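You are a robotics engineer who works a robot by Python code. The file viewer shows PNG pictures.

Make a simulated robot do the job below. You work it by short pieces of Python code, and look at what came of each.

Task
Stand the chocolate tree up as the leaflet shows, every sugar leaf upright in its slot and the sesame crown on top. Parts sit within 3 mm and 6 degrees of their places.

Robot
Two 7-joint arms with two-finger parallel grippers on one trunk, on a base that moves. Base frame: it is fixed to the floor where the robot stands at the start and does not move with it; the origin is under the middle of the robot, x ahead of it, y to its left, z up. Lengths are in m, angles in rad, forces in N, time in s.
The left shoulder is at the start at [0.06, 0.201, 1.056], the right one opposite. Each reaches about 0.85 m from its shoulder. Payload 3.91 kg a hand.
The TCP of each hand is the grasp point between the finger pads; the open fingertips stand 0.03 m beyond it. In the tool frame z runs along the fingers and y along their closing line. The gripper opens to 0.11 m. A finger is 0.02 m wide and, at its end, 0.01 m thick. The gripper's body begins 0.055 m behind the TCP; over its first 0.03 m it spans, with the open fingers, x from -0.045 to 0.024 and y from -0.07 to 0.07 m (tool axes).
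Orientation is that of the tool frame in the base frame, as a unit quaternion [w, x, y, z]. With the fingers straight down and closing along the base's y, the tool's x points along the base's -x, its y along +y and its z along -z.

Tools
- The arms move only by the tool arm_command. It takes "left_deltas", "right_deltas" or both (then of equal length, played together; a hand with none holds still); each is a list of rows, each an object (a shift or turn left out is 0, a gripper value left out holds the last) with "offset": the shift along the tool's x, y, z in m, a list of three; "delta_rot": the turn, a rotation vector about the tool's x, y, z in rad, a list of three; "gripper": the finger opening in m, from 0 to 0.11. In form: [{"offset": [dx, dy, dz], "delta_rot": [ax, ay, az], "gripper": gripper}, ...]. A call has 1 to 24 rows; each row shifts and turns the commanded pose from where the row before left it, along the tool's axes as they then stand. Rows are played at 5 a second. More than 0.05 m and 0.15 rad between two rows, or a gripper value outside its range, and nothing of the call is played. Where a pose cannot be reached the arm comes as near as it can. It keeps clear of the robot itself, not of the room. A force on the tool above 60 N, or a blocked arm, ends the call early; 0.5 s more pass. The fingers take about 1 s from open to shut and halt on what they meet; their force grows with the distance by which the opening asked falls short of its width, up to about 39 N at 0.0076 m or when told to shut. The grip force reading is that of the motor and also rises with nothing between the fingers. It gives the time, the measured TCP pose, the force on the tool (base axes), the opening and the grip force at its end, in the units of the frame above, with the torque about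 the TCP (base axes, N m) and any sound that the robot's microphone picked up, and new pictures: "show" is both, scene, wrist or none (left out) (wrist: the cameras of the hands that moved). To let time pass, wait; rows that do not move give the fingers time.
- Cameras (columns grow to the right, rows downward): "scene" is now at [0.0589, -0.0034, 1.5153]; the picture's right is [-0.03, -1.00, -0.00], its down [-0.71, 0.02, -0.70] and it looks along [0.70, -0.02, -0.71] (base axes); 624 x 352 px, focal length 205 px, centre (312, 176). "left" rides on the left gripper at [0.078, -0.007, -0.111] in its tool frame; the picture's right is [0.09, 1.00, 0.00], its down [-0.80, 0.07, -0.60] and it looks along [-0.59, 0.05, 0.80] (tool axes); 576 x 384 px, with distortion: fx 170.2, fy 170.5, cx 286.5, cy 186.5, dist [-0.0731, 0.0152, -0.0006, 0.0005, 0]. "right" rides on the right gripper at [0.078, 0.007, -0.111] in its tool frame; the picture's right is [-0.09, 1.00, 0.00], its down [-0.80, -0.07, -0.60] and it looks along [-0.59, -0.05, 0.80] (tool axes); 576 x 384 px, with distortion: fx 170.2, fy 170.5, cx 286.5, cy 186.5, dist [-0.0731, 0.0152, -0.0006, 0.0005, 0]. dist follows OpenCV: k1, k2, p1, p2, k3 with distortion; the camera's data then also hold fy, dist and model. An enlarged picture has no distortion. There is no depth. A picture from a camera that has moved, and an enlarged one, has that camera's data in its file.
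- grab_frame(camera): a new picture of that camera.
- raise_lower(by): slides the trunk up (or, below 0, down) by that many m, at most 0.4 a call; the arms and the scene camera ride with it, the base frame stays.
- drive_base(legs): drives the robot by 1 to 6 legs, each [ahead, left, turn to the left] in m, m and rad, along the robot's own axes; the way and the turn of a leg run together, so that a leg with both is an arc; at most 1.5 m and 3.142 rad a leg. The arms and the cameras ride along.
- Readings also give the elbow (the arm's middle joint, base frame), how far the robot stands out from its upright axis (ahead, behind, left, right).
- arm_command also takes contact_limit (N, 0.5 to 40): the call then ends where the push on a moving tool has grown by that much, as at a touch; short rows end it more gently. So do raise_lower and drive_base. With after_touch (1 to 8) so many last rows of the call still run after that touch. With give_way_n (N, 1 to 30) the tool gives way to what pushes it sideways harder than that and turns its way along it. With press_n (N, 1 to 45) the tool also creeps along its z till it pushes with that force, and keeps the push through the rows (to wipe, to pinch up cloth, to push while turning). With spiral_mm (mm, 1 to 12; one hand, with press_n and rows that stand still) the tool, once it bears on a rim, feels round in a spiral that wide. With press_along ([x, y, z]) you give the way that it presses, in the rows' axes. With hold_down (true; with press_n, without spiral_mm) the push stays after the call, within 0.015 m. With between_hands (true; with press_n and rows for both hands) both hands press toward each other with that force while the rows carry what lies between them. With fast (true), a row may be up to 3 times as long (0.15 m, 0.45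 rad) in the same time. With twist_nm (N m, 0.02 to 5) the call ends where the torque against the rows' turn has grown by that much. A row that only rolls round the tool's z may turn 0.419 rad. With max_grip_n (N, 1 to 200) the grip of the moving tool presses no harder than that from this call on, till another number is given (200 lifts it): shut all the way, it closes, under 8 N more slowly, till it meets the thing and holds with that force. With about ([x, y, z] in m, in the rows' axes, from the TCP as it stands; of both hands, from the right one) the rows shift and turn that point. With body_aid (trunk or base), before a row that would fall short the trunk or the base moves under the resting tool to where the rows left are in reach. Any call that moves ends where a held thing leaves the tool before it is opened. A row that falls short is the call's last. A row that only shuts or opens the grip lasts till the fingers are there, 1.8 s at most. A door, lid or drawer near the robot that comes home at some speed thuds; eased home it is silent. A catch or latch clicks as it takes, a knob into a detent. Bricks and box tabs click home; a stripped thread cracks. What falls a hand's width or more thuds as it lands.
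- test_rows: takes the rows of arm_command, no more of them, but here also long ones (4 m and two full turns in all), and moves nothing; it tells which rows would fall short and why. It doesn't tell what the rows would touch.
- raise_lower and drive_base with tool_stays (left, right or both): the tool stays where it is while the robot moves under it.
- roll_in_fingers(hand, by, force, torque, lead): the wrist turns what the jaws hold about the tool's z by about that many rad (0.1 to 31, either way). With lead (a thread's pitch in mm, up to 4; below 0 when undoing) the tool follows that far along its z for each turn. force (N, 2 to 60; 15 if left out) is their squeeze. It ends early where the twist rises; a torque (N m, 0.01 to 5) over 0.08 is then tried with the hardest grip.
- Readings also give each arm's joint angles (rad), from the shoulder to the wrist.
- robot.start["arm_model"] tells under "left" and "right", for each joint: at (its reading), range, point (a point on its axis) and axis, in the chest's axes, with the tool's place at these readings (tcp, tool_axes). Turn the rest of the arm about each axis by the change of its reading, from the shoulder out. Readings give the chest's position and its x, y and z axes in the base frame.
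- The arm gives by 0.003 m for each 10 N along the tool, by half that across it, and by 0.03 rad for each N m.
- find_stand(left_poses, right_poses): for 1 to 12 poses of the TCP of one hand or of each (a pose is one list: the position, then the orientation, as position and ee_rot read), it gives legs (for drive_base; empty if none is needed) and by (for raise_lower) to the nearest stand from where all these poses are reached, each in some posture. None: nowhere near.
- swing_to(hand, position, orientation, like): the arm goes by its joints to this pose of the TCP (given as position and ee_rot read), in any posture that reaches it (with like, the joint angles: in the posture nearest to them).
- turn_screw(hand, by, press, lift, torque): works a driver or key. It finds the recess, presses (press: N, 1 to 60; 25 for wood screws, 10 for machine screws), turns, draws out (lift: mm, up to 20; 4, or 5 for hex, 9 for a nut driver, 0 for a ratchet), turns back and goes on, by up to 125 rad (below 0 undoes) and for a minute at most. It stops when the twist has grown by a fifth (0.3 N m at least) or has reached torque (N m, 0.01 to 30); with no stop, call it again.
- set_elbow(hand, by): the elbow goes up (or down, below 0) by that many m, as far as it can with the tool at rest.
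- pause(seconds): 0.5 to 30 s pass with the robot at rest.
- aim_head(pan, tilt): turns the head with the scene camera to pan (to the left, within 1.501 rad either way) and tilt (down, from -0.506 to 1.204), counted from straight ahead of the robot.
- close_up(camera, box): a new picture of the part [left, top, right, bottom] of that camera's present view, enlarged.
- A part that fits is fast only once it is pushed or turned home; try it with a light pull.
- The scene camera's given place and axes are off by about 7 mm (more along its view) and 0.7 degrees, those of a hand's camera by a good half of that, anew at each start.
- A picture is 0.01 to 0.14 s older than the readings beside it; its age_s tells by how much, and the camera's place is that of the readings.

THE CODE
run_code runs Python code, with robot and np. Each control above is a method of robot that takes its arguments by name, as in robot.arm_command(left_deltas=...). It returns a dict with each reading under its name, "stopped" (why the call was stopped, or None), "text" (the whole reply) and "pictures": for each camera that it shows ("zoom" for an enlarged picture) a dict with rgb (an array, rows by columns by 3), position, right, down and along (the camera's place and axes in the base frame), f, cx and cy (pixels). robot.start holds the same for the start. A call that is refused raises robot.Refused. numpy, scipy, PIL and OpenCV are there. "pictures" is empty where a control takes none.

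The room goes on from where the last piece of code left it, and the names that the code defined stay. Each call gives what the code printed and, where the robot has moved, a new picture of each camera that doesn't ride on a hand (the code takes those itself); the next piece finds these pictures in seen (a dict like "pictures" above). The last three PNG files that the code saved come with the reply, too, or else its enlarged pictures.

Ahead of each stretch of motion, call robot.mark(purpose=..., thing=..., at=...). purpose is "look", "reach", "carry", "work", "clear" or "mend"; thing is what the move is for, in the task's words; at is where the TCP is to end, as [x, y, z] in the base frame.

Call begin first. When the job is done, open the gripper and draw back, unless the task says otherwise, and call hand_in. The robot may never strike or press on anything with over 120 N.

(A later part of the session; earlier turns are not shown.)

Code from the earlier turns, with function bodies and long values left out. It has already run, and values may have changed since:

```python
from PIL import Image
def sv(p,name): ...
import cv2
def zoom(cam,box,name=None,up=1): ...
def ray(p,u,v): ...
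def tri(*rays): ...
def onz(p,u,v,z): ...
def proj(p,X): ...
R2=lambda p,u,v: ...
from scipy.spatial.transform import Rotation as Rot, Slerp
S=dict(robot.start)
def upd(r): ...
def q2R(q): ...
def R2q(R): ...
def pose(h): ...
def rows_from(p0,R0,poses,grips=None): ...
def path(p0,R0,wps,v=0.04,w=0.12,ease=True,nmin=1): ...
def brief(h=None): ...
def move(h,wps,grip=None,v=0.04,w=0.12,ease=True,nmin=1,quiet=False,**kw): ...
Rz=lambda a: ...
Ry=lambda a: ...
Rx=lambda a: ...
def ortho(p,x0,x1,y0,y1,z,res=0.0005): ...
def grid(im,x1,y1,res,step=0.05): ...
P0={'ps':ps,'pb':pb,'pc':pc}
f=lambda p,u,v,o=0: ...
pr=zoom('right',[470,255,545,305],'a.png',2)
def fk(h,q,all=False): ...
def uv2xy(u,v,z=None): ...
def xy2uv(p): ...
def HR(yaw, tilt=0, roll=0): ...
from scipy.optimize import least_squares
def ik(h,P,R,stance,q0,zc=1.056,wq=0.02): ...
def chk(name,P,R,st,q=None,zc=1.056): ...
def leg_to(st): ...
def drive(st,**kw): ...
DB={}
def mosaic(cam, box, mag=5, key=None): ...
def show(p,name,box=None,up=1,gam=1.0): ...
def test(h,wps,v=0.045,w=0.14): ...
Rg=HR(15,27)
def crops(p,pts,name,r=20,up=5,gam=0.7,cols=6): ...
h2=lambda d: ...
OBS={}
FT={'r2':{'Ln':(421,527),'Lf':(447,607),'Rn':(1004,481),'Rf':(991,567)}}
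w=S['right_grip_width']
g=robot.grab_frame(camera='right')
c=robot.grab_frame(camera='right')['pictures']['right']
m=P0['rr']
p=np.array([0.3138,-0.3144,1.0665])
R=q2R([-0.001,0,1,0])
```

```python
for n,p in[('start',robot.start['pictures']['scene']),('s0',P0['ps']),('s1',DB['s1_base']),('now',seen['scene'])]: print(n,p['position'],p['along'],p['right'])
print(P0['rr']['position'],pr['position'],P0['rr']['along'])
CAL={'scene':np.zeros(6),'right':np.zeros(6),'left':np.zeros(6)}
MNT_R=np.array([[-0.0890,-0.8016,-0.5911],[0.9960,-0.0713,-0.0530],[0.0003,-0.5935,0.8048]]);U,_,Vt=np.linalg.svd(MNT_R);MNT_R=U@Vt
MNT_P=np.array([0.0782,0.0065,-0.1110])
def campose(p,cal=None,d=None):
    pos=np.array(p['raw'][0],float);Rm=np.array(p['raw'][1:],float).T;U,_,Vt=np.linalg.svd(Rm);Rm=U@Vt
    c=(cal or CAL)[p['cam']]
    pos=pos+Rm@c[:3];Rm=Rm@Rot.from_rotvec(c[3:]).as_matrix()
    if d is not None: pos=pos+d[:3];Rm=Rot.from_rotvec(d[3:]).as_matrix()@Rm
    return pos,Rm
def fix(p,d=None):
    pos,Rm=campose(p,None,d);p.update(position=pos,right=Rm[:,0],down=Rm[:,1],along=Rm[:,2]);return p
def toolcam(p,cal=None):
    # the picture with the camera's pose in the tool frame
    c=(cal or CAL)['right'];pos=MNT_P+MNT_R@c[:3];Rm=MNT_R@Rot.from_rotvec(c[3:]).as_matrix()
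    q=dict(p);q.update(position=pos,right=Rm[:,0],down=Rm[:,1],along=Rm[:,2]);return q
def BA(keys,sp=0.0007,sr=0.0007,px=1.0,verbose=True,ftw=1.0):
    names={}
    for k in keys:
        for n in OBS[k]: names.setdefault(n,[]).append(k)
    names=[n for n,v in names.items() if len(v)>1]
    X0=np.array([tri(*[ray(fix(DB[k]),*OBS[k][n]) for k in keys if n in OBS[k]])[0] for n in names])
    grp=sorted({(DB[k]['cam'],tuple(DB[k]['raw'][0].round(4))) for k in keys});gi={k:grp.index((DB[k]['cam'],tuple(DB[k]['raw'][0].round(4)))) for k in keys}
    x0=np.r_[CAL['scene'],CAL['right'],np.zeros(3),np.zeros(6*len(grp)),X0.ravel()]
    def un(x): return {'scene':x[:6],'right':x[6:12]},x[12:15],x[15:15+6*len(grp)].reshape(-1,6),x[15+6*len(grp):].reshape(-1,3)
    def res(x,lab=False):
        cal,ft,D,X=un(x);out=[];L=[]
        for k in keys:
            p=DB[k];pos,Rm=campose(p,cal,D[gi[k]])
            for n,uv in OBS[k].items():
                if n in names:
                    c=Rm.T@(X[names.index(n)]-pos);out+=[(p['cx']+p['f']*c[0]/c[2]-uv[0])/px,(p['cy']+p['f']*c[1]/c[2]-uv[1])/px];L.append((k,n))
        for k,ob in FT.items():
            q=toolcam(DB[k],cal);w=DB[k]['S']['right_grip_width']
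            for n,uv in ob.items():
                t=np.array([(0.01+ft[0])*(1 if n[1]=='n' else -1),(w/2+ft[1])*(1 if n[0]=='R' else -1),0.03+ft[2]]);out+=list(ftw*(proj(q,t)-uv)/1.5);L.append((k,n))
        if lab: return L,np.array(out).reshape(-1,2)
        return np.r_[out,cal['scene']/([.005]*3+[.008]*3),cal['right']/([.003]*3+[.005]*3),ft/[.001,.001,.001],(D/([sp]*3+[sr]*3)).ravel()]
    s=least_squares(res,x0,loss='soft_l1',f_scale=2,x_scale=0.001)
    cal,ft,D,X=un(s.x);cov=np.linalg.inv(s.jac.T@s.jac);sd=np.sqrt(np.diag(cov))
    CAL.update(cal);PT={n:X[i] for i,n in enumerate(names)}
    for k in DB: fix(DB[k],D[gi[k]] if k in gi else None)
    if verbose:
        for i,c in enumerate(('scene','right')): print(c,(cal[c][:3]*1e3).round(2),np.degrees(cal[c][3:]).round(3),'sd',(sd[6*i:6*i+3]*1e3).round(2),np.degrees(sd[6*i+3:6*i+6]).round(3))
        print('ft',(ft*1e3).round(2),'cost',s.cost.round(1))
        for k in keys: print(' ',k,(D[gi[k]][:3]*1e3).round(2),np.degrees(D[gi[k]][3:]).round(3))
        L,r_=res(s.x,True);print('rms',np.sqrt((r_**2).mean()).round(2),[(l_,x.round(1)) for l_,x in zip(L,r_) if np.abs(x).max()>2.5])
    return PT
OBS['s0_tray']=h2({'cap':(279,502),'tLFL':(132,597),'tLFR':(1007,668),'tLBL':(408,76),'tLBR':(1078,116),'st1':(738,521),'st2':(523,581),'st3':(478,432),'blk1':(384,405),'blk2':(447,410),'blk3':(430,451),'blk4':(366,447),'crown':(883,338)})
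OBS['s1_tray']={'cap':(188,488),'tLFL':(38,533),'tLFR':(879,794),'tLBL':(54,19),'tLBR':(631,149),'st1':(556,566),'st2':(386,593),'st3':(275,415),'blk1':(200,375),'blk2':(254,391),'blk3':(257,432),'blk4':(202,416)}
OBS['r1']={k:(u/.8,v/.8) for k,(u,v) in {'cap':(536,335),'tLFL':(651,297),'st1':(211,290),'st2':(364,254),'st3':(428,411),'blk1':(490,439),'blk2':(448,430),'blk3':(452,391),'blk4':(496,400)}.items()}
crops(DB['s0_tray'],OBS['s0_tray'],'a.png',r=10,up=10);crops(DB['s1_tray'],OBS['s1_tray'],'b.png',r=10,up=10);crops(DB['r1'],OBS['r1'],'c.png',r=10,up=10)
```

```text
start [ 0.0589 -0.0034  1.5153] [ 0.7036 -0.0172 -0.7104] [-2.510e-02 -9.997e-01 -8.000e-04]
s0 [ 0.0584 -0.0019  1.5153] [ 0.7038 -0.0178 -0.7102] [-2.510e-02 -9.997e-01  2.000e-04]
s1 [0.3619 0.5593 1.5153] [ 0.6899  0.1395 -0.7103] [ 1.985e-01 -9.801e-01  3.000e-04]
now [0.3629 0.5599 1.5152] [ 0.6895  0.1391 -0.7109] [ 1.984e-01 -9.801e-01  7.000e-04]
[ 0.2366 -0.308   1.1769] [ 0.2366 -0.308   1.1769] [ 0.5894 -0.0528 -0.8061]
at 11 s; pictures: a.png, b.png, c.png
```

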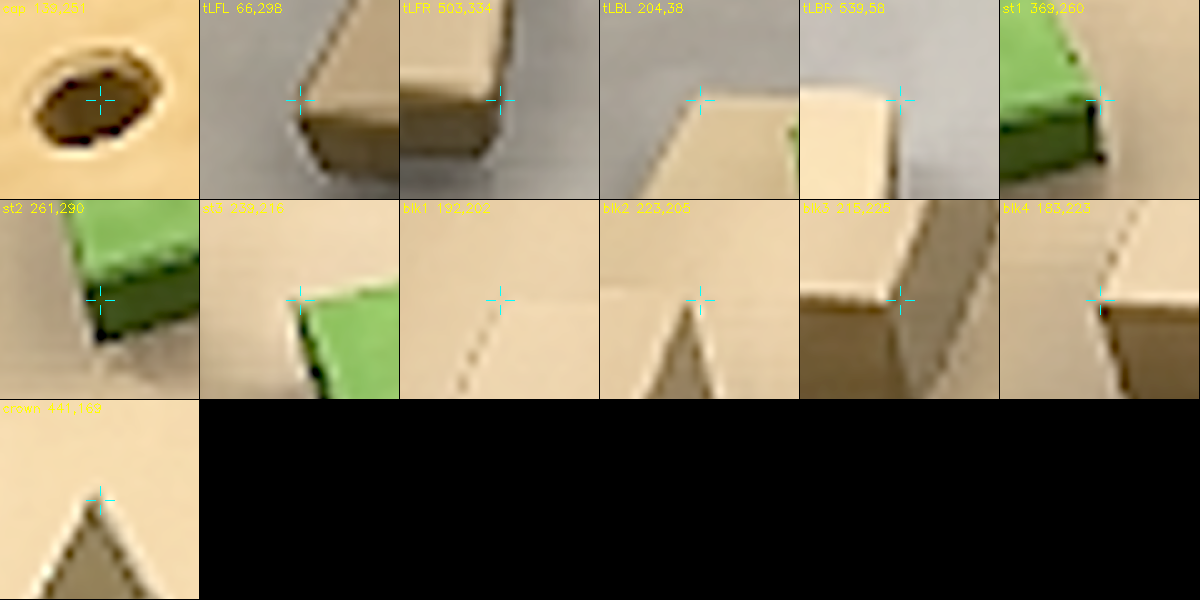

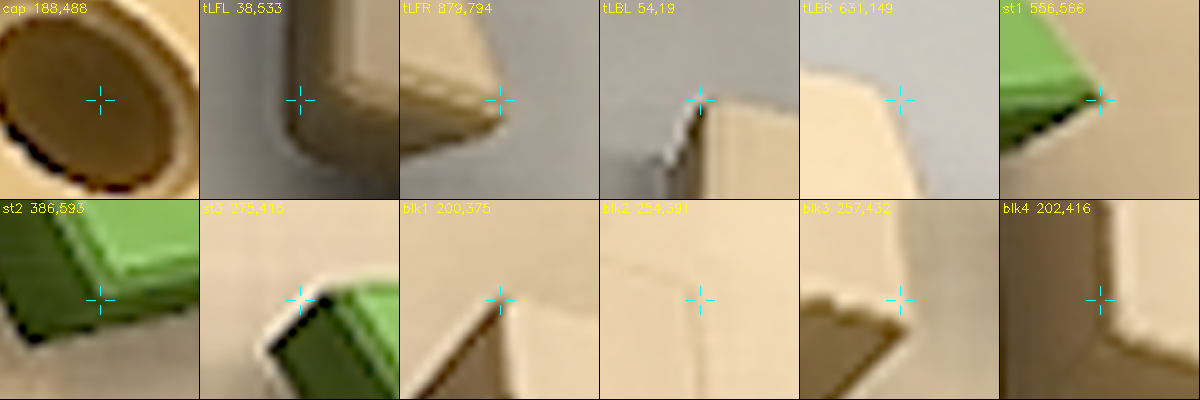

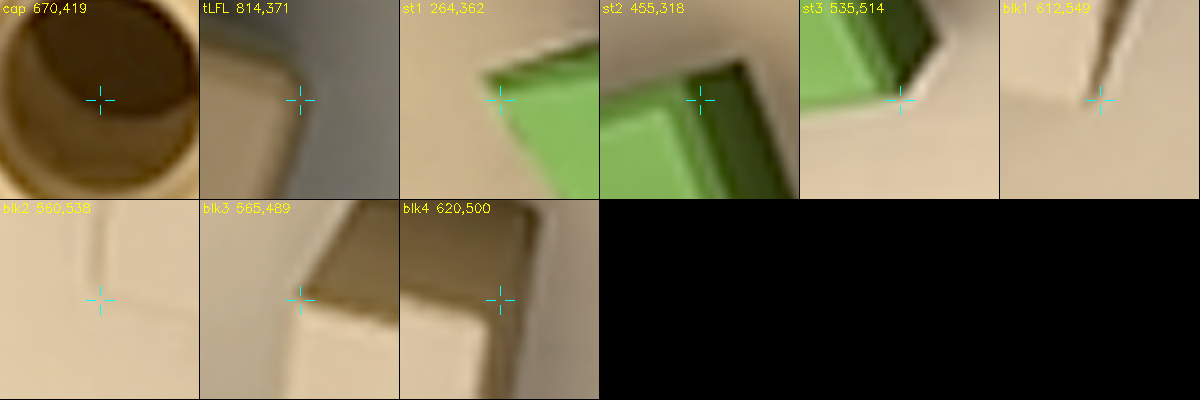

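```python
def adj(k,d,up=10,T=None):
    T=OBS if T is None else T
    for n,(a,b) in d.items(): T[k][n]=(T[k][n][0]+a/up,T[k][n][1]+b/up)
adj('s0_tray',{'cap':(-3,-3),'tLFL':(0,12),'tLFR':(-5,-5),'tLBL':(-3,-6),'tLBR':(-6,-8),'st1':(-6,-3),'st2':(-12,-14),'blk2':(-12,-4),'blk3':(-10,-2),'blk4':(0,2)})
adj('s1_tray',{'cap':(-12,-3),'tLFL':(25,0),'tLFR':(5,15),'tLBR':(-18,-18),'st2':(10,-15),'st3':(28,-10),'blk2':(-10,-12),'blk3':(8,22),'blk4':(10,35)})
adj('r1',{'cap':(0,-3),'tLFL':(0,-18),'st1':(-15,-18),'st2':(-18,-5),'st3':(-8,0),'blk1':(-12,8),'blk2':(-6,-3),'blk3':(-2,-3),'blk4':(-12,17)})
adj('s1_base',{'sl_far':(0,-3),'sl_right':(2,-3),'sl_near':(-5,5),'sl_left':(3,-3),'x1':(-10,-3),'x2':(-8,-3),'x3':(-18,0),'x4':(-8,10),'x5':(-8,-2),'x6':(-14,0),'x7':(-5,0),'x8':(-10,-12)})
adj('r2',{'x5':(-8,8),'x6':(0,0),'x7':(0,-3),'x8':(22,8),'x1':(10,0),'x2':(-5,12),'x3':(5,20),'x4':(-15,10),'sl_left':(3,0)},up=5)
adj('r2',{'Ln':(0,-8),'Lf':(2,3),'Rn':(-5,-3),'Rf':(-5,-2)},up=5,T=FT)
PT=BA(list(OBS),sp=0.0002,sr=0.0002)
for n,x in PT.items(): print(n,x.round(4))
```

```text
scene [-1.   -3.29  9.  ] [0.138 0.151 0.059] sd [1.55 2.6  1.27] [0.172 0.087 0.077]
right [-2.46 -1.94  2.83] [ 0.422  0.048 -0.187] sd [0.7  0.92 1.49] [0.252 0.216 0.107]
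ft [-0.44  0.88 -0.1 ] cost 10.4
  s0_base [-0.01  0.02 -0.01] [0.001 0.001 0.001]
  s1_base [ 0.03 -0.01  0.  ] [-0.001 -0.001 -0.001]
  r2 [0.02 0.04 0.01] [ 0.    -0.     0.001]
  s0_tray [-0.01  0.02 -0.01] [0.001 0.001 0.001]
  s1_tray [ 0.03 -0.01  0.  ] [-0.001 -0.001 -0.001]
  r1 [-0.04 -0.04 -0.  ] [-0.001  0.001  0.   ]
rms 0.3 []
sl_far [1.1509 0.5727 0.8758]
sl_right [1.072  0.4248 0.8756]
sl_near [0.9251 0.5032 0.8748]
sl_left [1.0026 0.6513 0.8751]
ctr_bl [1.2556 0.7176 0.8613]
x1 [1.0468 0.5668 0.9011]
x2 [1.0552 0.5634 0.9005]
x3 [1.0682 0.5271 0.8994]
x4 [1.0636 0.5195 0.8998]
x5 [1.029  0.5082 0.8976]
x6 [1.0148 0.512  0.9037]
x7 [1.0063 0.5487 0.9013]
x8 [1.0094 0.5558 0.9021]
cap [0.6811 0.2775 0.9001]
tLFL [0.6591 0.3397 0.8669]
tLFR [ 0.6142 -0.0165  0.8662]
tLBL [1.0343 0.2921 0.8675]
tLBR [ 0.9891 -0.0636  0.8676]
st1 [0.6882 0.0941 0.8767]
st2 [0.6587 0.1802 0.8762]
st3 [0.7452 0.2101 0.8762]
blk1 [0.7559 0.251  0.884 ]
blk2 [0.7527 0.2243 0.8837]
blk3 [0.7264 0.2276 0.8836]
blk4 [0.7295 0.2542 0.8835]
at 11 s; pictures: none, as the robot has not moved
```

```python
MN=[]
def pose(h):
    if h=='left': return np.array(S[h+'_position'],float),q2R(S[h+'_ee_rot'])
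    c=robot.grab_frame(camera='right')['pictures']['right']
    Rm=np.array([c['right'],c['down'],c['along']]).T;U,_,Vt=np.linalg.svd(Rm);R=U@Vt@MNT_R.T
    p=np.array(c['position'])-R@MNT_P
    e=np.r_[R.T@(np.array(S['right_position'])-p),Rot.from_matrix(R.T@q2R(S['right_ee_rot'])).as_rotvec()]
    if not MN or np.abs(MN[-1]-e).max()>3e-4: MN.append(e)
    return p,R
_m=mosaic
def mos(cam,box,mag=5,key=None):
    return fix(_m(cam,box,mag,key))
m=DB['r2']
E=np.array([onz(m,u,v,0.901)[:2] for u,v in[(538,462),(867,450),(700,566),(710,354),(600,380),(810,376),(580,536),(825,526)]])
def circ(E):
    A=np.c_[2*E,np.ones(len(E))];s=np.linalg.lstsq(A,(E**2).sum(1),rcond=None)[0];r=np.sqrt(s[2]+s[0]**2+s[1]**2);return s[:2],r,np.linalg.norm(E-s[:2],axis=1)-r
print(circ(E))
X=np.array([onz(m,*OBS['r2']['x%d'%i],0.901) for i in range(1,9)]);print(X.round(4),X.mean(0))
C=X.mean(0);d=np.array([np.cos(np.radians(15)),np.sin(np.radians(15)),0])
G=np.r_[C[:2],0.910]-0.009*d
r=move('right',[(G-0.035*Rg[:,2],Rg)],v=0.03)
m=mos('right',[150,40,430,225],5,'r3');show(m,'a.png',gam=0.8);print(G)
```

```text
(array([1.03544909, 0.53762362]), np.float64(0.04701907899662553), array([-2.42256445e-04,  1.08249197e-04, -2.00026711e-05, -3.69423222e-05,
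       -2.49372155e-05,  1.37299464e-04,  2.96814386e-04, -2.20653521e-04]))
[[1.047  0.5669 0.901 ]
 [1.0547 0.5632 0.901 ]
 [1.0661 0.5268 0.901 ]
 [1.062  0.5192 0.901 ]
 [1.025  0.508  0.901 ]
 [1.0178 0.5123 0.901 ]
 [1.0065 0.5487 0.901 ]
 [1.0104 0.5562 0.901 ]] [1.03619485 0.53766291 0.901     ]
right p [1.0153, 0.5318, 0.9398] q [0.228, -0.126, 0.965, 0.032] F [0.1, -0.8, 0.1] M [0.01, -0.01, 0.03] w 0.1097 g 0.1 J [-0.185, 0.908, -0.187, 1.185, -0.33, 0.632, 0.211] el [0.6673, 0.3974, 1.2675]
t 12.6 stopped None base [0.3053, 0.5456, 0.225] chest [0.3065, 0.5494, 1.0566]
 err mm [ 1.3  1.4 -2. ] deg [ 0.13  0.31 -0.04]
[1.02750152 0.53533354 0.91      ]
at 13 s; pictures: scene, a.png
```

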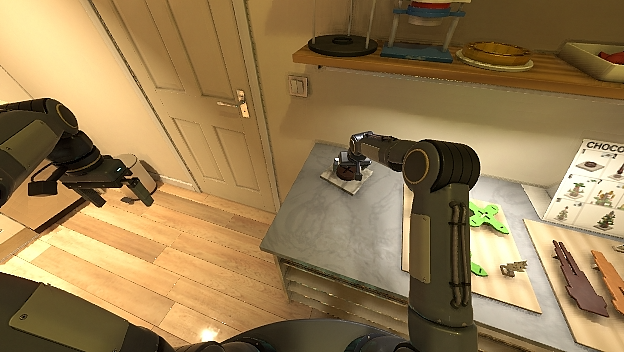

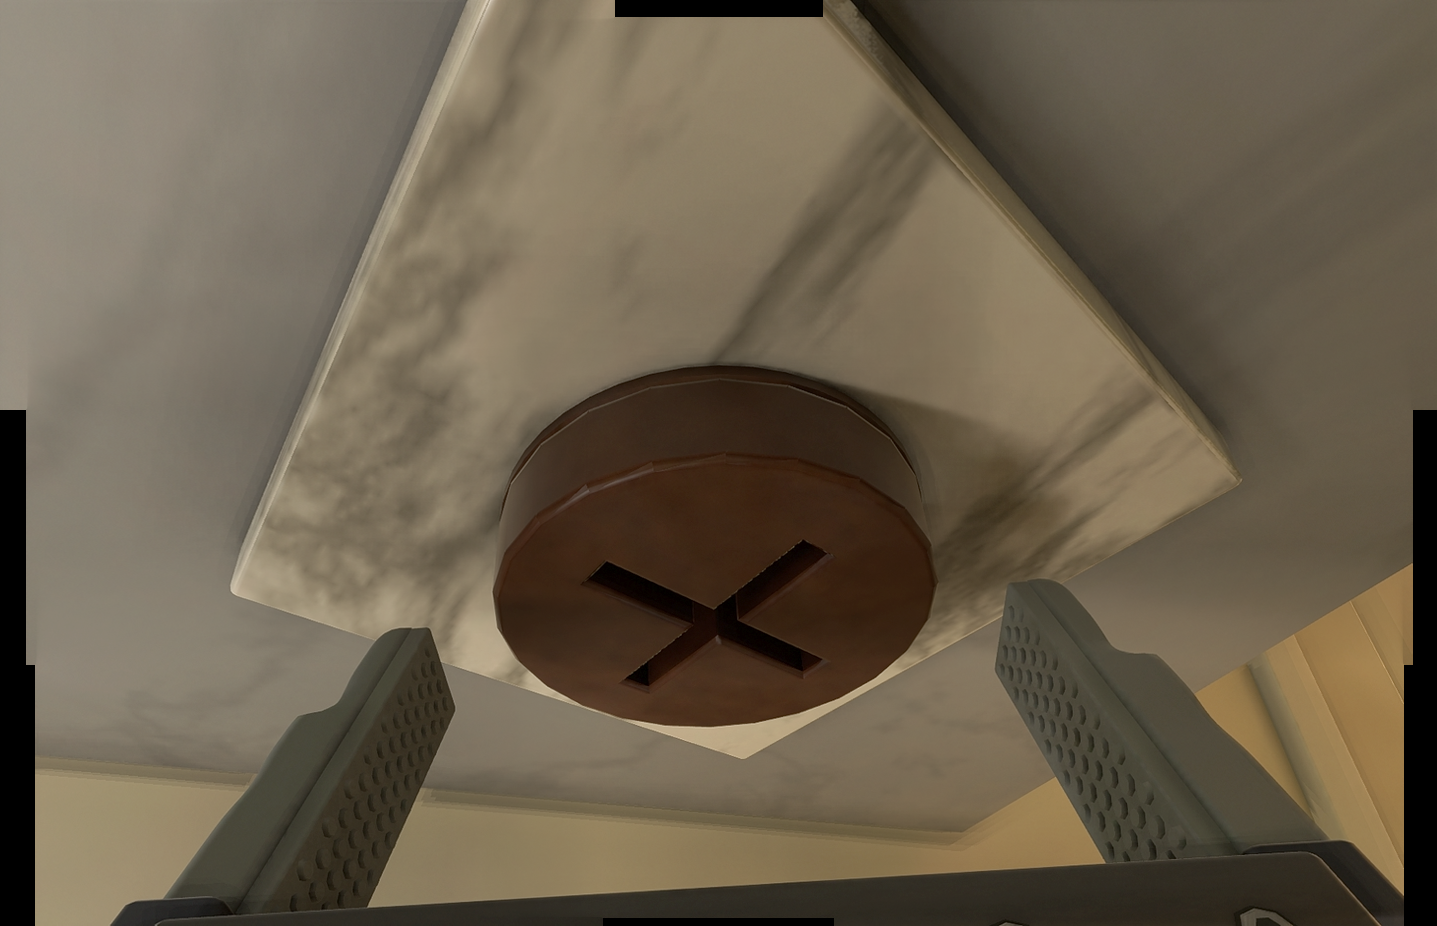

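```python
OBS['r3']={'sl_far':(743,759),'sl_right':(232,592),'sl_left':(1241,482),'x5':(582,584),'x6':(606,561),'x7':(805,539),'x8':(833,556),'x1':(829,662),'x2':(806,677),'x3':(650,693),'x4':(620,684)}
PT=BA(list(OBS),sp=0.0002,sr=0.0002)
X=np.array([PT['x%d'%i] for i in range(1,9)]);C=X.mean(0);print(C,[PT[k][2].round(4) for k in('sl_far','sl_right','sl_left')])
m=DB['r3'];E=np.array([onz(m,u,v,C[2])[:2] for u,v in[(493,600),(937,580),(710,727),(725,455),(585,488),(872,487),(555,690),(880,682)]]);print(circ(E))
G=np.r_[C[:2],0.9105]-0.009*d
r=move('right',[(G,Rg)],v=0.015,contact_limit=10)
m=mos('right',[150,60,430,225],3,'r4');show(m,'a.png',gam=0.8)
```

```text
scene [-1.59 -3.4   8.7 ] [0.099 0.126 0.063] sd [1.45 2.52 1.25] [0.162 0.082 0.074]
right [-3.76 -1.24  1.9 ] [ 0.608  0.449 -0.099] sd [0.59 0.81 1.45] [0.198 0.18  0.099]
ft [-0.4   1.2  -0.22] cost 20.1
  s0_base [-0.01 -0.   -0.01] [-0.     0.001 -0.   ]
  s1_base [0.02 0.01 0.01] [ 0.    -0.001 -0.   ]
  r2 [-0.03  0.24 -0.17] [0.001 0.002 0.002]
  s0_tray [-0.01 -0.   -0.01] [-0.     0.001 -0.   ]
  s1_tray [0.02 0.01 0.01] [ 0.    -0.001 -0.   ]
  r1 [-0.02 -0.02  0.01] [-0.  0.  0.]
  r3 [ 0.04 -0.23  0.16] [-0.001 -0.001 -0.001]
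rms 0.4 []
[1.0369397  0.53854743 0.89963119] [np.float64(0.8755), np.float64(0.8753), np.float64(0.8749)]
(array([1.03628715, 0.5391517 ]), np.float64(0.04768265373458462), array([ 0.0004191 , -0.00111565, -0.00035824,  0.00022286,  0.00030917,
       -0.00024245, -0.00064169,  0.00136467]))
right p [1.0298, 0.5354, 0.913] q [0.233, -0.126, 0.964, 0.032] F [0.2, -0.4, 0.7] M [0.01, -0.01, -0.06] w 0.1097 g 0.1 J [-0.159, 0.988, -0.183, 1.122, -0.328, 0.599, 0.204] el [0.6809, 0.4035, 1.2458]
t 14.5 stopped None base [0.3053, 0.5456, 0.225] chest [0.3065, 0.5494, 1.0566]
 err mm [ 1.5 -0.7  2.8] deg [ 0.17 -0.09 -0.03]
at 14 s; pictures: scene, a.png
```

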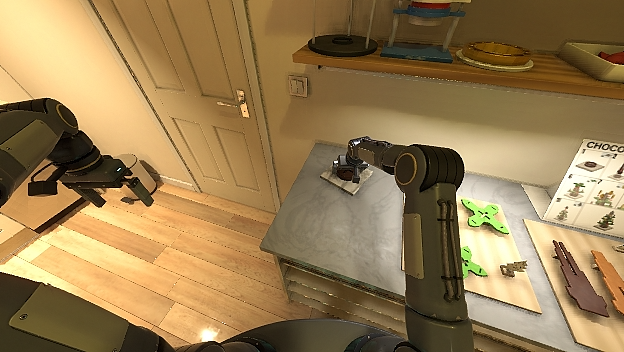

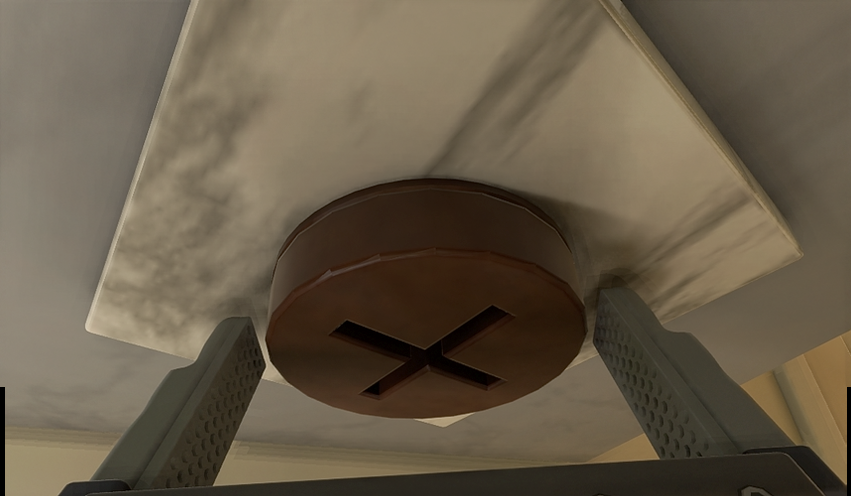

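```python
def grip(wd,h='right',**kw):
    r=upd(robot.arm_command(**{h+'_deltas':[{'gripper':wd}]},**kw));brief(h);return r
r=grip(0.0)
p,R=pose('right');print(p)
robot.mark(purpose='carry',thing='base of the chocolate tree',at=[float(x) for x in uv2xy(0.70,0.60,0.912)])
r=move('right',[(p+[0,0,0.012],R)],v=0.006,contact_limit=25);print(r['text'])
m=mos('right',[150,60,430,225],3,'r5');show(m,'a.png',gam=0.8)
```

```text
right p [1.0295, 0.5352, 0.9132] q [0.234, -0.128, 0.963, 0.031] F [-1.1, 0.3, -0.1] M [0.02, -0.11, -0.05] w 0.0952 g 38.2 J [-0.157, 0.984, -0.182, 1.127, -0.33, 0.593, 0.199] el [0.6835, 0.4044, 1.2482]
t 15.6 stopped None base [0.3053, 0.5456, 0.225] chest [0.3065, 0.5495, 1.0566]
[1.0286904  0.53759692 0.91304906]
right p [1.0301, 0.5347, 0.9247] q [0.23, -0.128, 0.964, 0.031] F [0.3, -0.3, -14.6] M [-0.05, 0.15, -0.03] w 0.0952 g 38.7 J [-0.162, 0.967, -0.176, 1.117, -0.326, 0.63, 0.192] el [0.6802, 0.4032, 1.2527]
t 17.1 stopped None base [0.3053, 0.5456, 0.225] chest [0.3072, 0.5494, 1.0558]
 err mm [ 0.6 -2.6 -0.5] deg [-0.16  0.46  0.02]
time_s: 17.1
left_position: [0.5904, 1.0875, 1.1205]
left_ee_rot: [0.0, -0.113, 0.994, -0.001]
left_ft_force: [-0.3, -0.3, 0.5]
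left_moment: [-0.01, -0.04, 0.02]
left_grip_width: 0.1101
left_grasp_force: 0.1
left_joint angles: [0.058, 0.183, -0.449, 1.367, -0.23, 1.442, -0.482]
left_elbow: [0.3518, 0.8886, 1.3672]
right_position: [1.0301, 0.5347, 0.9247]
right_ee_rot: [0.23, -0.128, 0.964, 0.031]
right_ft_force: [0.3, -0.3, -14.6]
right_moment: [-0.05, 0.15, -0.03]
right_grip_width: 0.0952
right_grasp_force: 38.7
right_joint angles: [-0.162, 0.967, -0.176, 1.117, -0.326, 0.63, 0.192]
right_elbow: [0.6802, 0.4032, 1.2527]
right joints allow a turn about the tool's z of: [3.491, -3.491]
trunk travel left (down, up): [-0.5, 0.09]
robot x, y, heading: [0.3053, 0.5456, 0.225]
stands out: [0.729, 0.287, 0.533, 0.287]
chest position: [0.3072, 0.5494, 1.0558]
chest axes: [[0.9748, 0.2229, -0.0032], [-0.2229, 0.9748, -0.0004], [0.003, 0.001, 1.0]]
head pan, tilt: [-0.024, 0.789]
at 17 s; pictures: scene, a.png
```

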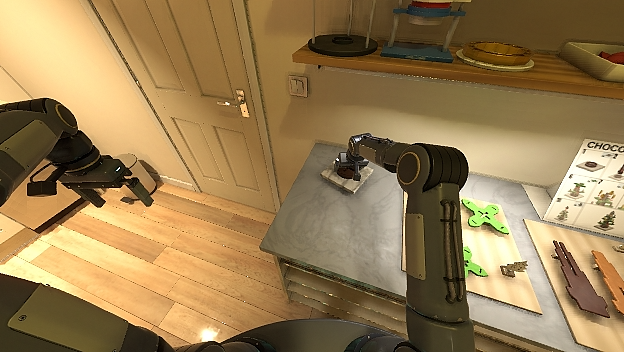

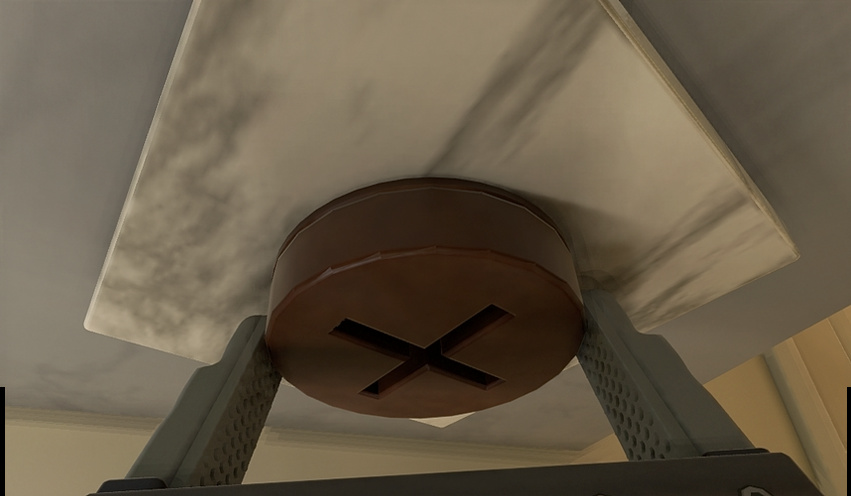

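```python
p,R=pose('right')
tg=uv2xy(0.70,0.60)-0.008*d[:2]
r=move('right',[(p+[-0.03,-0.003,0.004],R),(np.r_[tg+[0.02,0.002],p[2]+0.004],R),(np.r_[tg,p[2]-0.002],R)],v=0.022)
p,R=pose('right')
r=move('right',[(np.r_[p[:2],0.9095],R)],v=0.003,contact_limit=14);print(r['text'][:600])
```

```text
right p [0.7615, 0.5096, 0.9205] q [0.232, -0.129, 0.964, 0.032] F [0.1, 0.8, -13.9] M [-0.02, 0.14, -0.01] w 0.0952 g 38.2 J [-0.864, 0.574, -0.737, 2.217, -0.487, 0.093, 0.641] el [0.5166, 0.4266, 1.3709]
t 20.9 stopped None base [0.3053, 0.5456, 0.225] chest [0.3066, 0.548, 1.0568]
 err mm [ 0.4  3.  -1.2] deg [-0.03 -0.21  0.05]
right p [0.7602, 0.5092, 0.9123] q [0.234, -0.128, 0.963, 0.032] F [1.0, -1.7, -2.1] M [0.38, 0.28, 0.15] w 0.0952 g 38.2 J [-0.855, 0.609, -0.74, 2.222, -0.482, 0.051, 0.646] el [0.5252, 0.4342, 1.3665]
t 22.4 stopped None base [0.3053, 0.5456, 0.225] chest [0.3061, 0.5479, 1.0571]
 err mm [-0.3 -0.4  4.6] deg [ 0.14 -0.24 -0.24]
time_s: 22.4
left_position: [0.5902, 1.0877, 1.1199]
left_ee_rot: [0.0, -0.113, 0.994, -0.001]
left_ft_force: [-0.2, 0.1, 0.0]
left_moment: [0.02, -0.02, 0.0]
left_grip_width: 0.1101
left_grasp_force: 0.0
left_joint angles: [0.059, 0.188, -0.447, 1.365, -0.229, 1.44, -0.482]
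left_elbow: [0.3508, 0.8852, 1.3663]
right_position: [0.7602, 0.5092, 0.9123]
right_ee_rot: [0.234, -0.128, 0.963, 0.032]
right_ft_force: [1.0, -1.7, -2.1]
right_moment: [0.38, 0.28, 0.15]
right_grip_width: 0.0952
right_grasp_force: 38.2
right_joint angles: [-0.855, 0.609, -0.74, 2.222, -0.482, 0.051, 0.646]
right_elbow: [
at 22 s; pictures: scene
```

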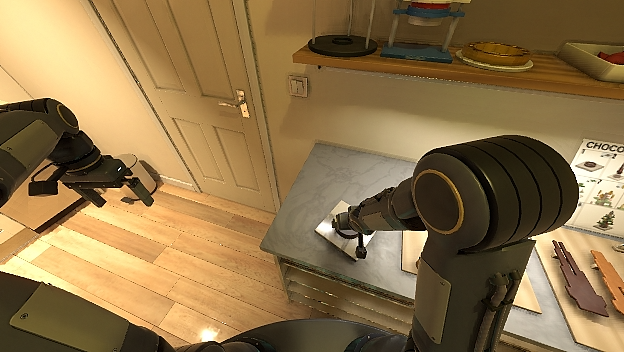

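```python
robot.mark(purpose='clear',thing='base of the chocolate tree',at=[0.77,0.50,1.0])
r=grip(0.11)
m=mos('right',[150,40,430,225],5,'r6')
p,R=pose('right')
r=move('right',[(p+[-0.004,0,0.035],R),(np.array([0.765,0.505,1.0]),HR(-7,-15))],v=0.03)
m=mos('right',[120,20,460,225],5,'r7');show(m,'a.png',gam=0.8);show(DB['r6'],'b.png',gam=0.8)
```

```text
right p [0.7584, 0.5085, 0.913] q [0.232, -0.129, 0.964, 0.031] F [0.9, 0.1, 0.1] M [0.0, -0.01, 0.02] w 0.11 g 0.0 J [-0.855, 0.606, -0.738, 2.225, -0.482, 0.054, 0.644] el [0.5182, 0.4331, 1.3651]
t 24.6 stopped None base [0.3053, 0.5456, 0.225] chest [0.3059, 0.5492, 1.056]
right p [0.7653, 0.504, 0.9961] q [-0.13, 0.06, 0.99, 0.006] F [0.2, 0.7, 0.2] M [-0.02, 0.0, 0.02] w 0.11 g 0.1 J [-0.508, 0.585, -0.449, 1.606, 0.012, 1.272, 0.475] el [0.5693, 0.3928, 1.3534]
t 26.8 stopped None base [0.3053, 0.5456, 0.225] chest [0.3063, 0.5492, 1.056]
 err mm [ 0.3  0.1 -4. ] deg [-0.14 -0.07  0.19]
at 27 s; pictures: scene, a.png, b.png
```

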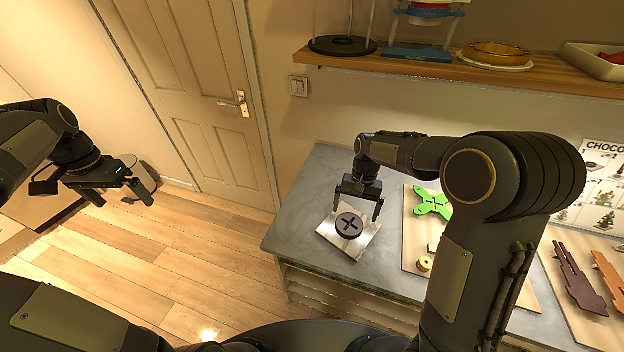

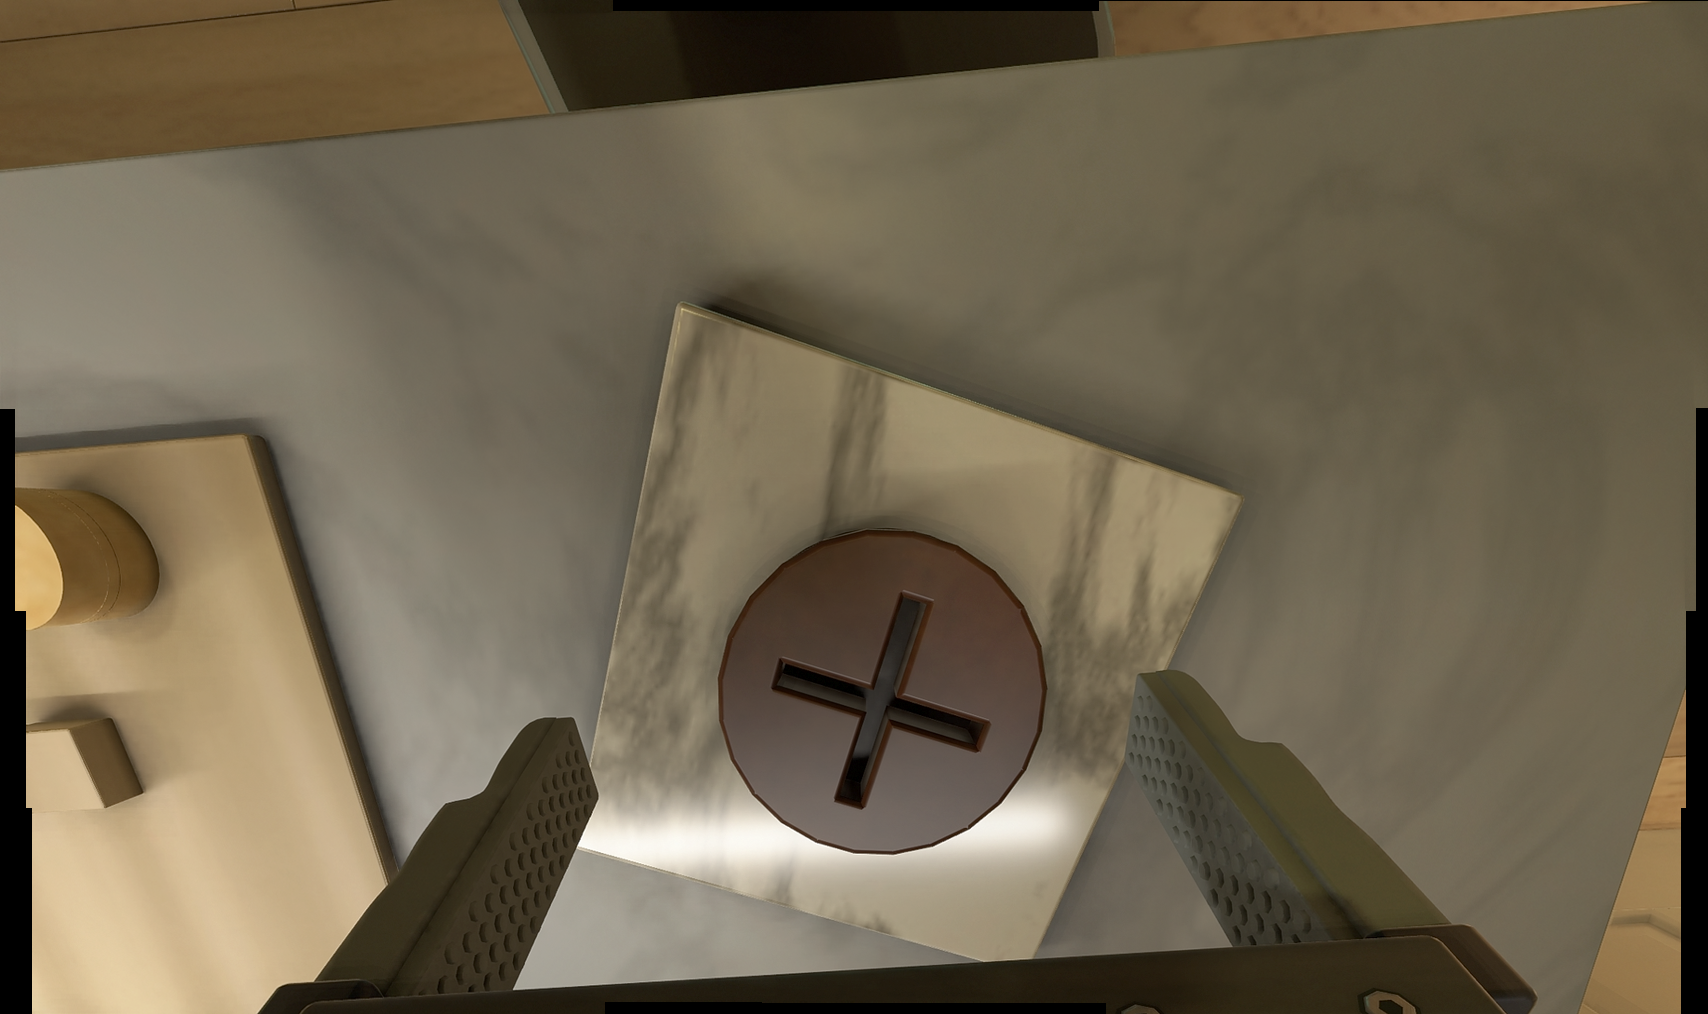

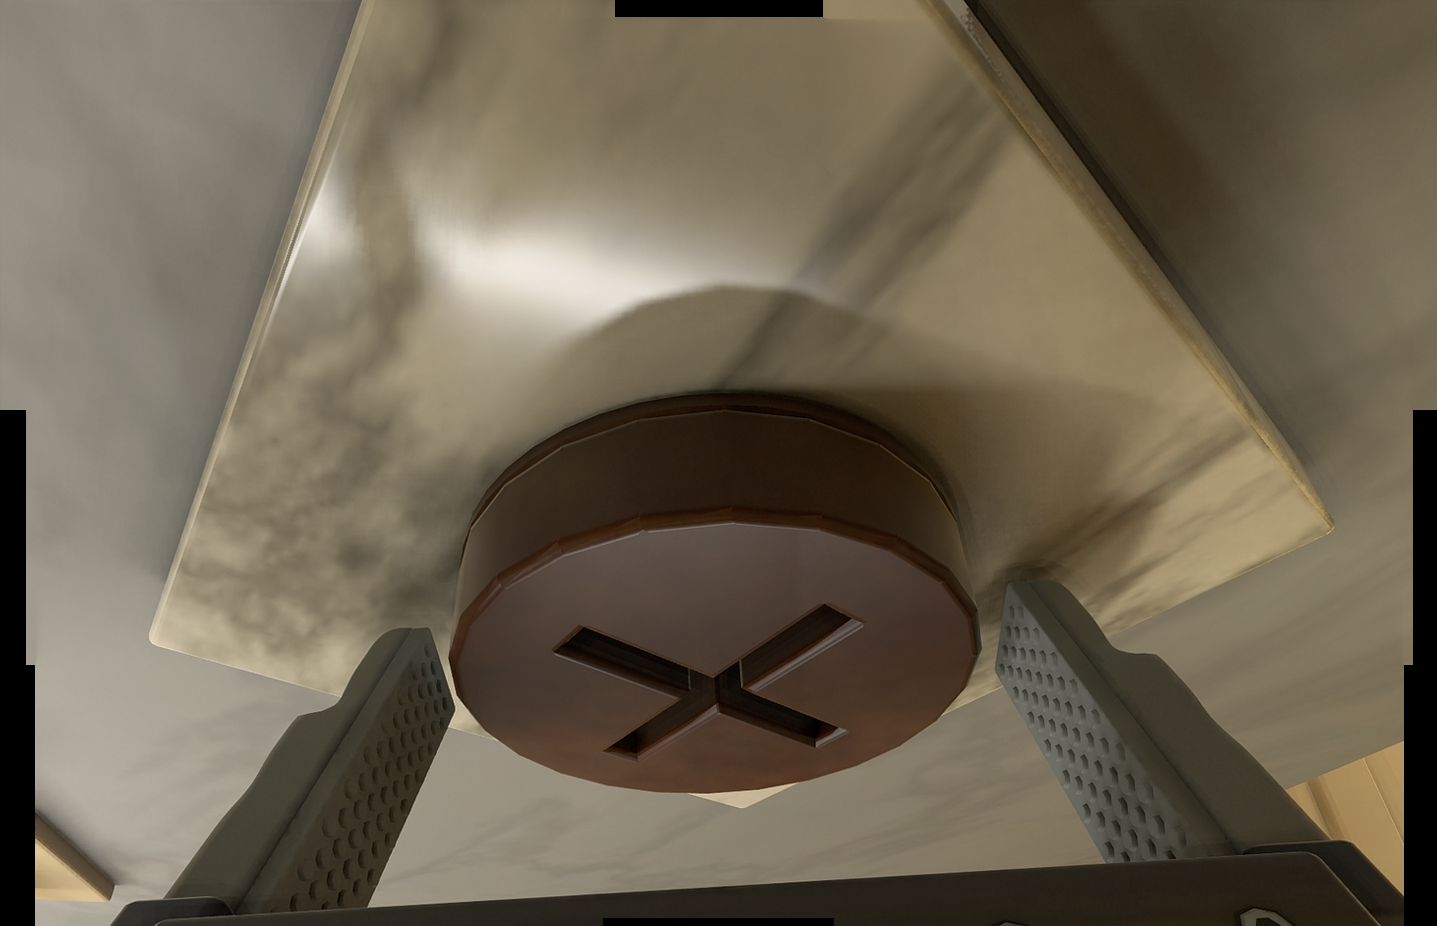

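```python
OBS['r6']={'s2_far':(742,808),'s2_right':(151,641),'s2_left':(1334,529),'y5':(552,651),'y6':(582,625),'y7':(826,602),'y8':(865,623),'y1':(848,731),'y2':(816,749),'y3':(638,760),'y4':(603,751)}
OBS['r7']={'s2_near':(681,304),'s2_left':(1242,497),'y5':(771,688),'y6':(779,657),'y7':(902,590),'y8':(934,598),'y1':(992,721),'y2':(980,752),'y3':(863,809),'y4':(834,801),'tLFL':(250,435),'blk4':(67,727),'blk1':(104,807)}
m=mos('scene',[300,195,404,268],6,'s2');show(m,'c.png',up=2)
crops(DB['r6'],OBS['r6'],'a.png',r=10,up=10,gam=.6);crops(DB['r7'],OBS['r7'],'b.png',r=10,up=10,gam=.6)
```

```text
at 27 s; pictures: c.png, a.png, b.png
```

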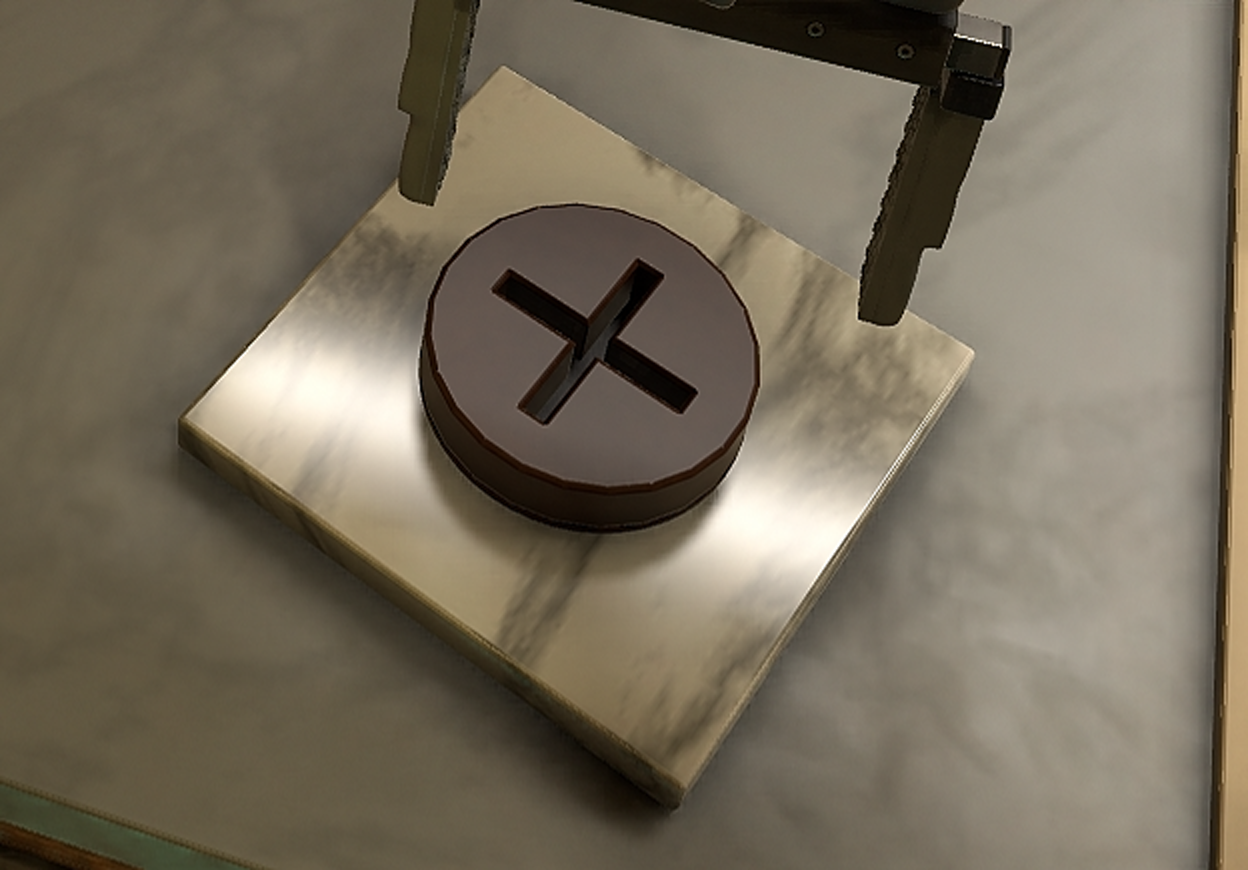

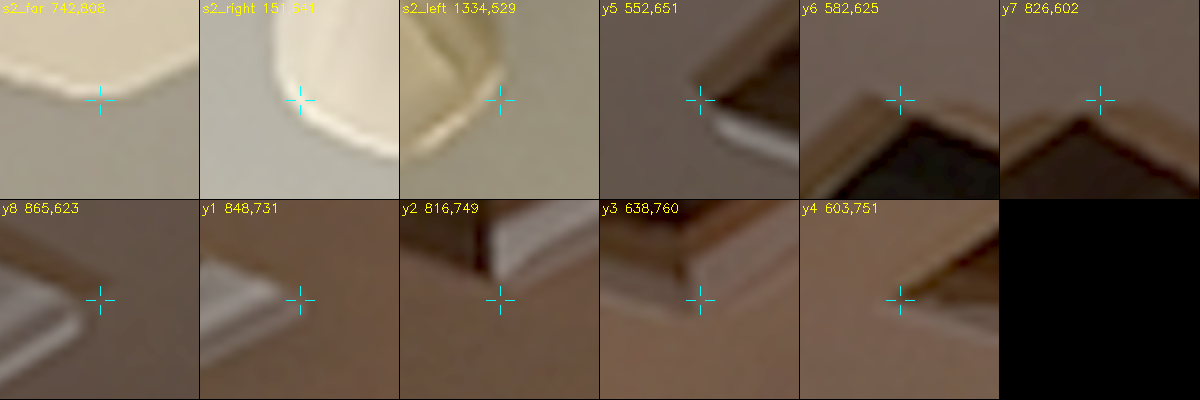

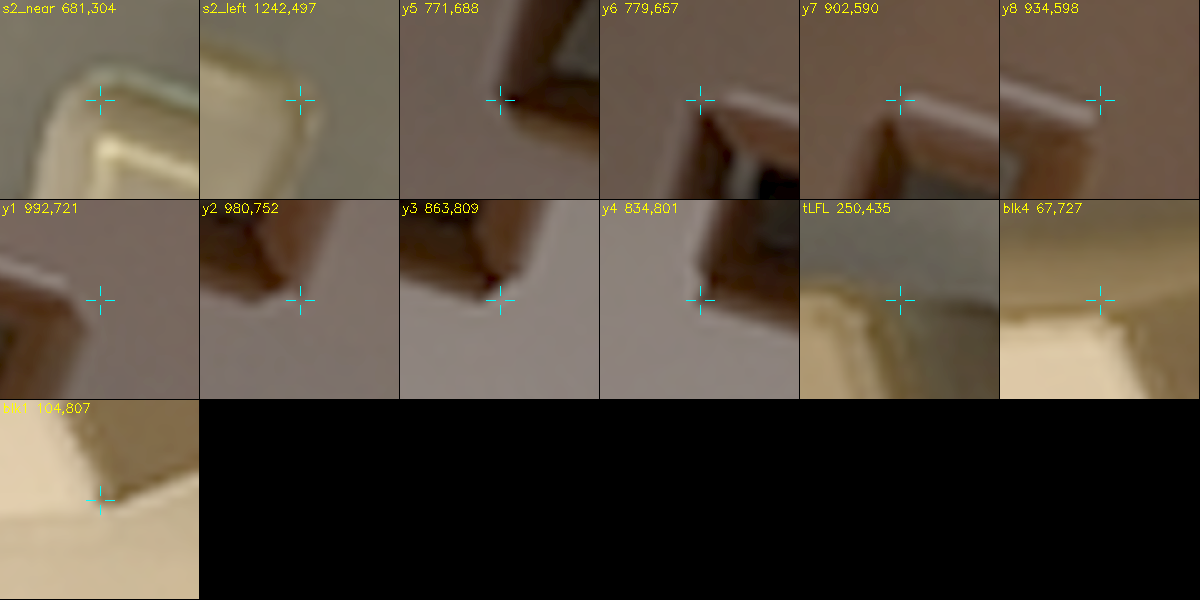

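```python
adj('r6',{'y5':(-20,0),'y6':(-10,-15),'y7':(-10,-12),'y8':(15,0),'y1':(5,3),'y2':(-5,-5),'y3':(-15,18),'y4':(-25,8),'s2_right':(-10,5),'s2_left':(0,-5),'s2_far':(0,0)})
adj('r7',{'y5':(-18,12),'y6':(0,-18),'y7':(-15,-12),'y8':(12,12),'y1':(0,0),'y2':(-5,12),'y3':(5,8),'y4':(-15,3),'tLFL':(-40,0),'blk4':(5,15),'blk1':(-3,8),'s2_near':(-15,0),'s2_left':(5,-8)})
OBS['s2']=h2({'s2_far':(503,66),'s2_right':(973,353),'s2_near':(680,791),'s2_left':(182,418),'y1':(490,290),'y2':(510,268),'y3':(638,258),'y4':(665,273),'y5':(699,392),'y6':(681,414),'y7':(545,425),'y8':(516,407)})
crops(DB['s2'],OBS['s2'],'a.png',r=10,up=10,gam=.6)
PT=BA(list(OBS),sp=0.0005,sr=0.0005)
Y=np.array([PT['y%d'%i] for i in range(1,9)]);print(Y.round(4),Y.mean(0))
def topview(p,c,half,z,res=0.0001,name=None,step=None,gam=0.8):
    im=ortho(p,c[0]-half,c[0]+half,c[1]-half,c[1]+half,z,res);im=(255*(im/255.)**gam).astype(np.uint8)
    if step: im=grid(im,c[0]+half,c[1]+half,res,step)
    if name: Image.fromarray(im).save(name)
    return im
topview(DB['r7'],Y.mean(0),0.05,Y.mean(0)[2],0.0001,'b.png');
```

```text
scene [-2.4  -3.8   7.74] [0.079 0.157 0.078] sd [1.45 2.38 1.34] [0.16  0.09  0.093]
right [-3.22 -1.14  2.19] [ 0.6    0.293 -0.163] sd [0.47 0.84 1.05] [0.218 0.144 0.088]
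ft [-0.43  1.01 -0.51] cost 26.6
  s0_base [ 0.01 -0.09 -0.09] [-0.004  0.006 -0.008]
  s1_base [ 0.04 -0.17  0.01] [-0.004 -0.004 -0.003]
  r2 [ 0.07  0.49 -0.33] [0.002 0.001 0.002]
  s0_tray [ 0.01 -0.09 -0.09] [-0.004  0.006 -0.008]
  s1_tray [ 0.04 -0.17  0.01] [-0.004 -0.004 -0.003]
  r1 [-0.77  0.16  0.08] [0.002 0.011 0.   ]
  r3 [-0.1  -0.29  0.34] [-0.001 -0.001  0.003]
  r6 [ 0.22 -0.69  0.31] [-0.002 -0.004 -0.009]
  r7 [ 0.42  0.22 -0.39] [ 0.003 -0.005  0.009]
  s2 [-0.01  0.31  0.06] [ 0.009 -0.001  0.011]
rms 0.39 []
[[0.7783 0.5426 0.8999]
 [0.787  0.5381 0.8999]
 [0.7981 0.501  0.8996]
 [0.7936 0.4927 0.8999]
 [0.7565 0.4815 0.8997]
 [0.7477 0.4862 0.8999]
 [0.7366 0.5231 0.8999]
 [0.7412 0.5318 0.9   ]] [0.7673535  0.51214621 0.89985333]
at 27 s; pictures: a.png, b.png
```

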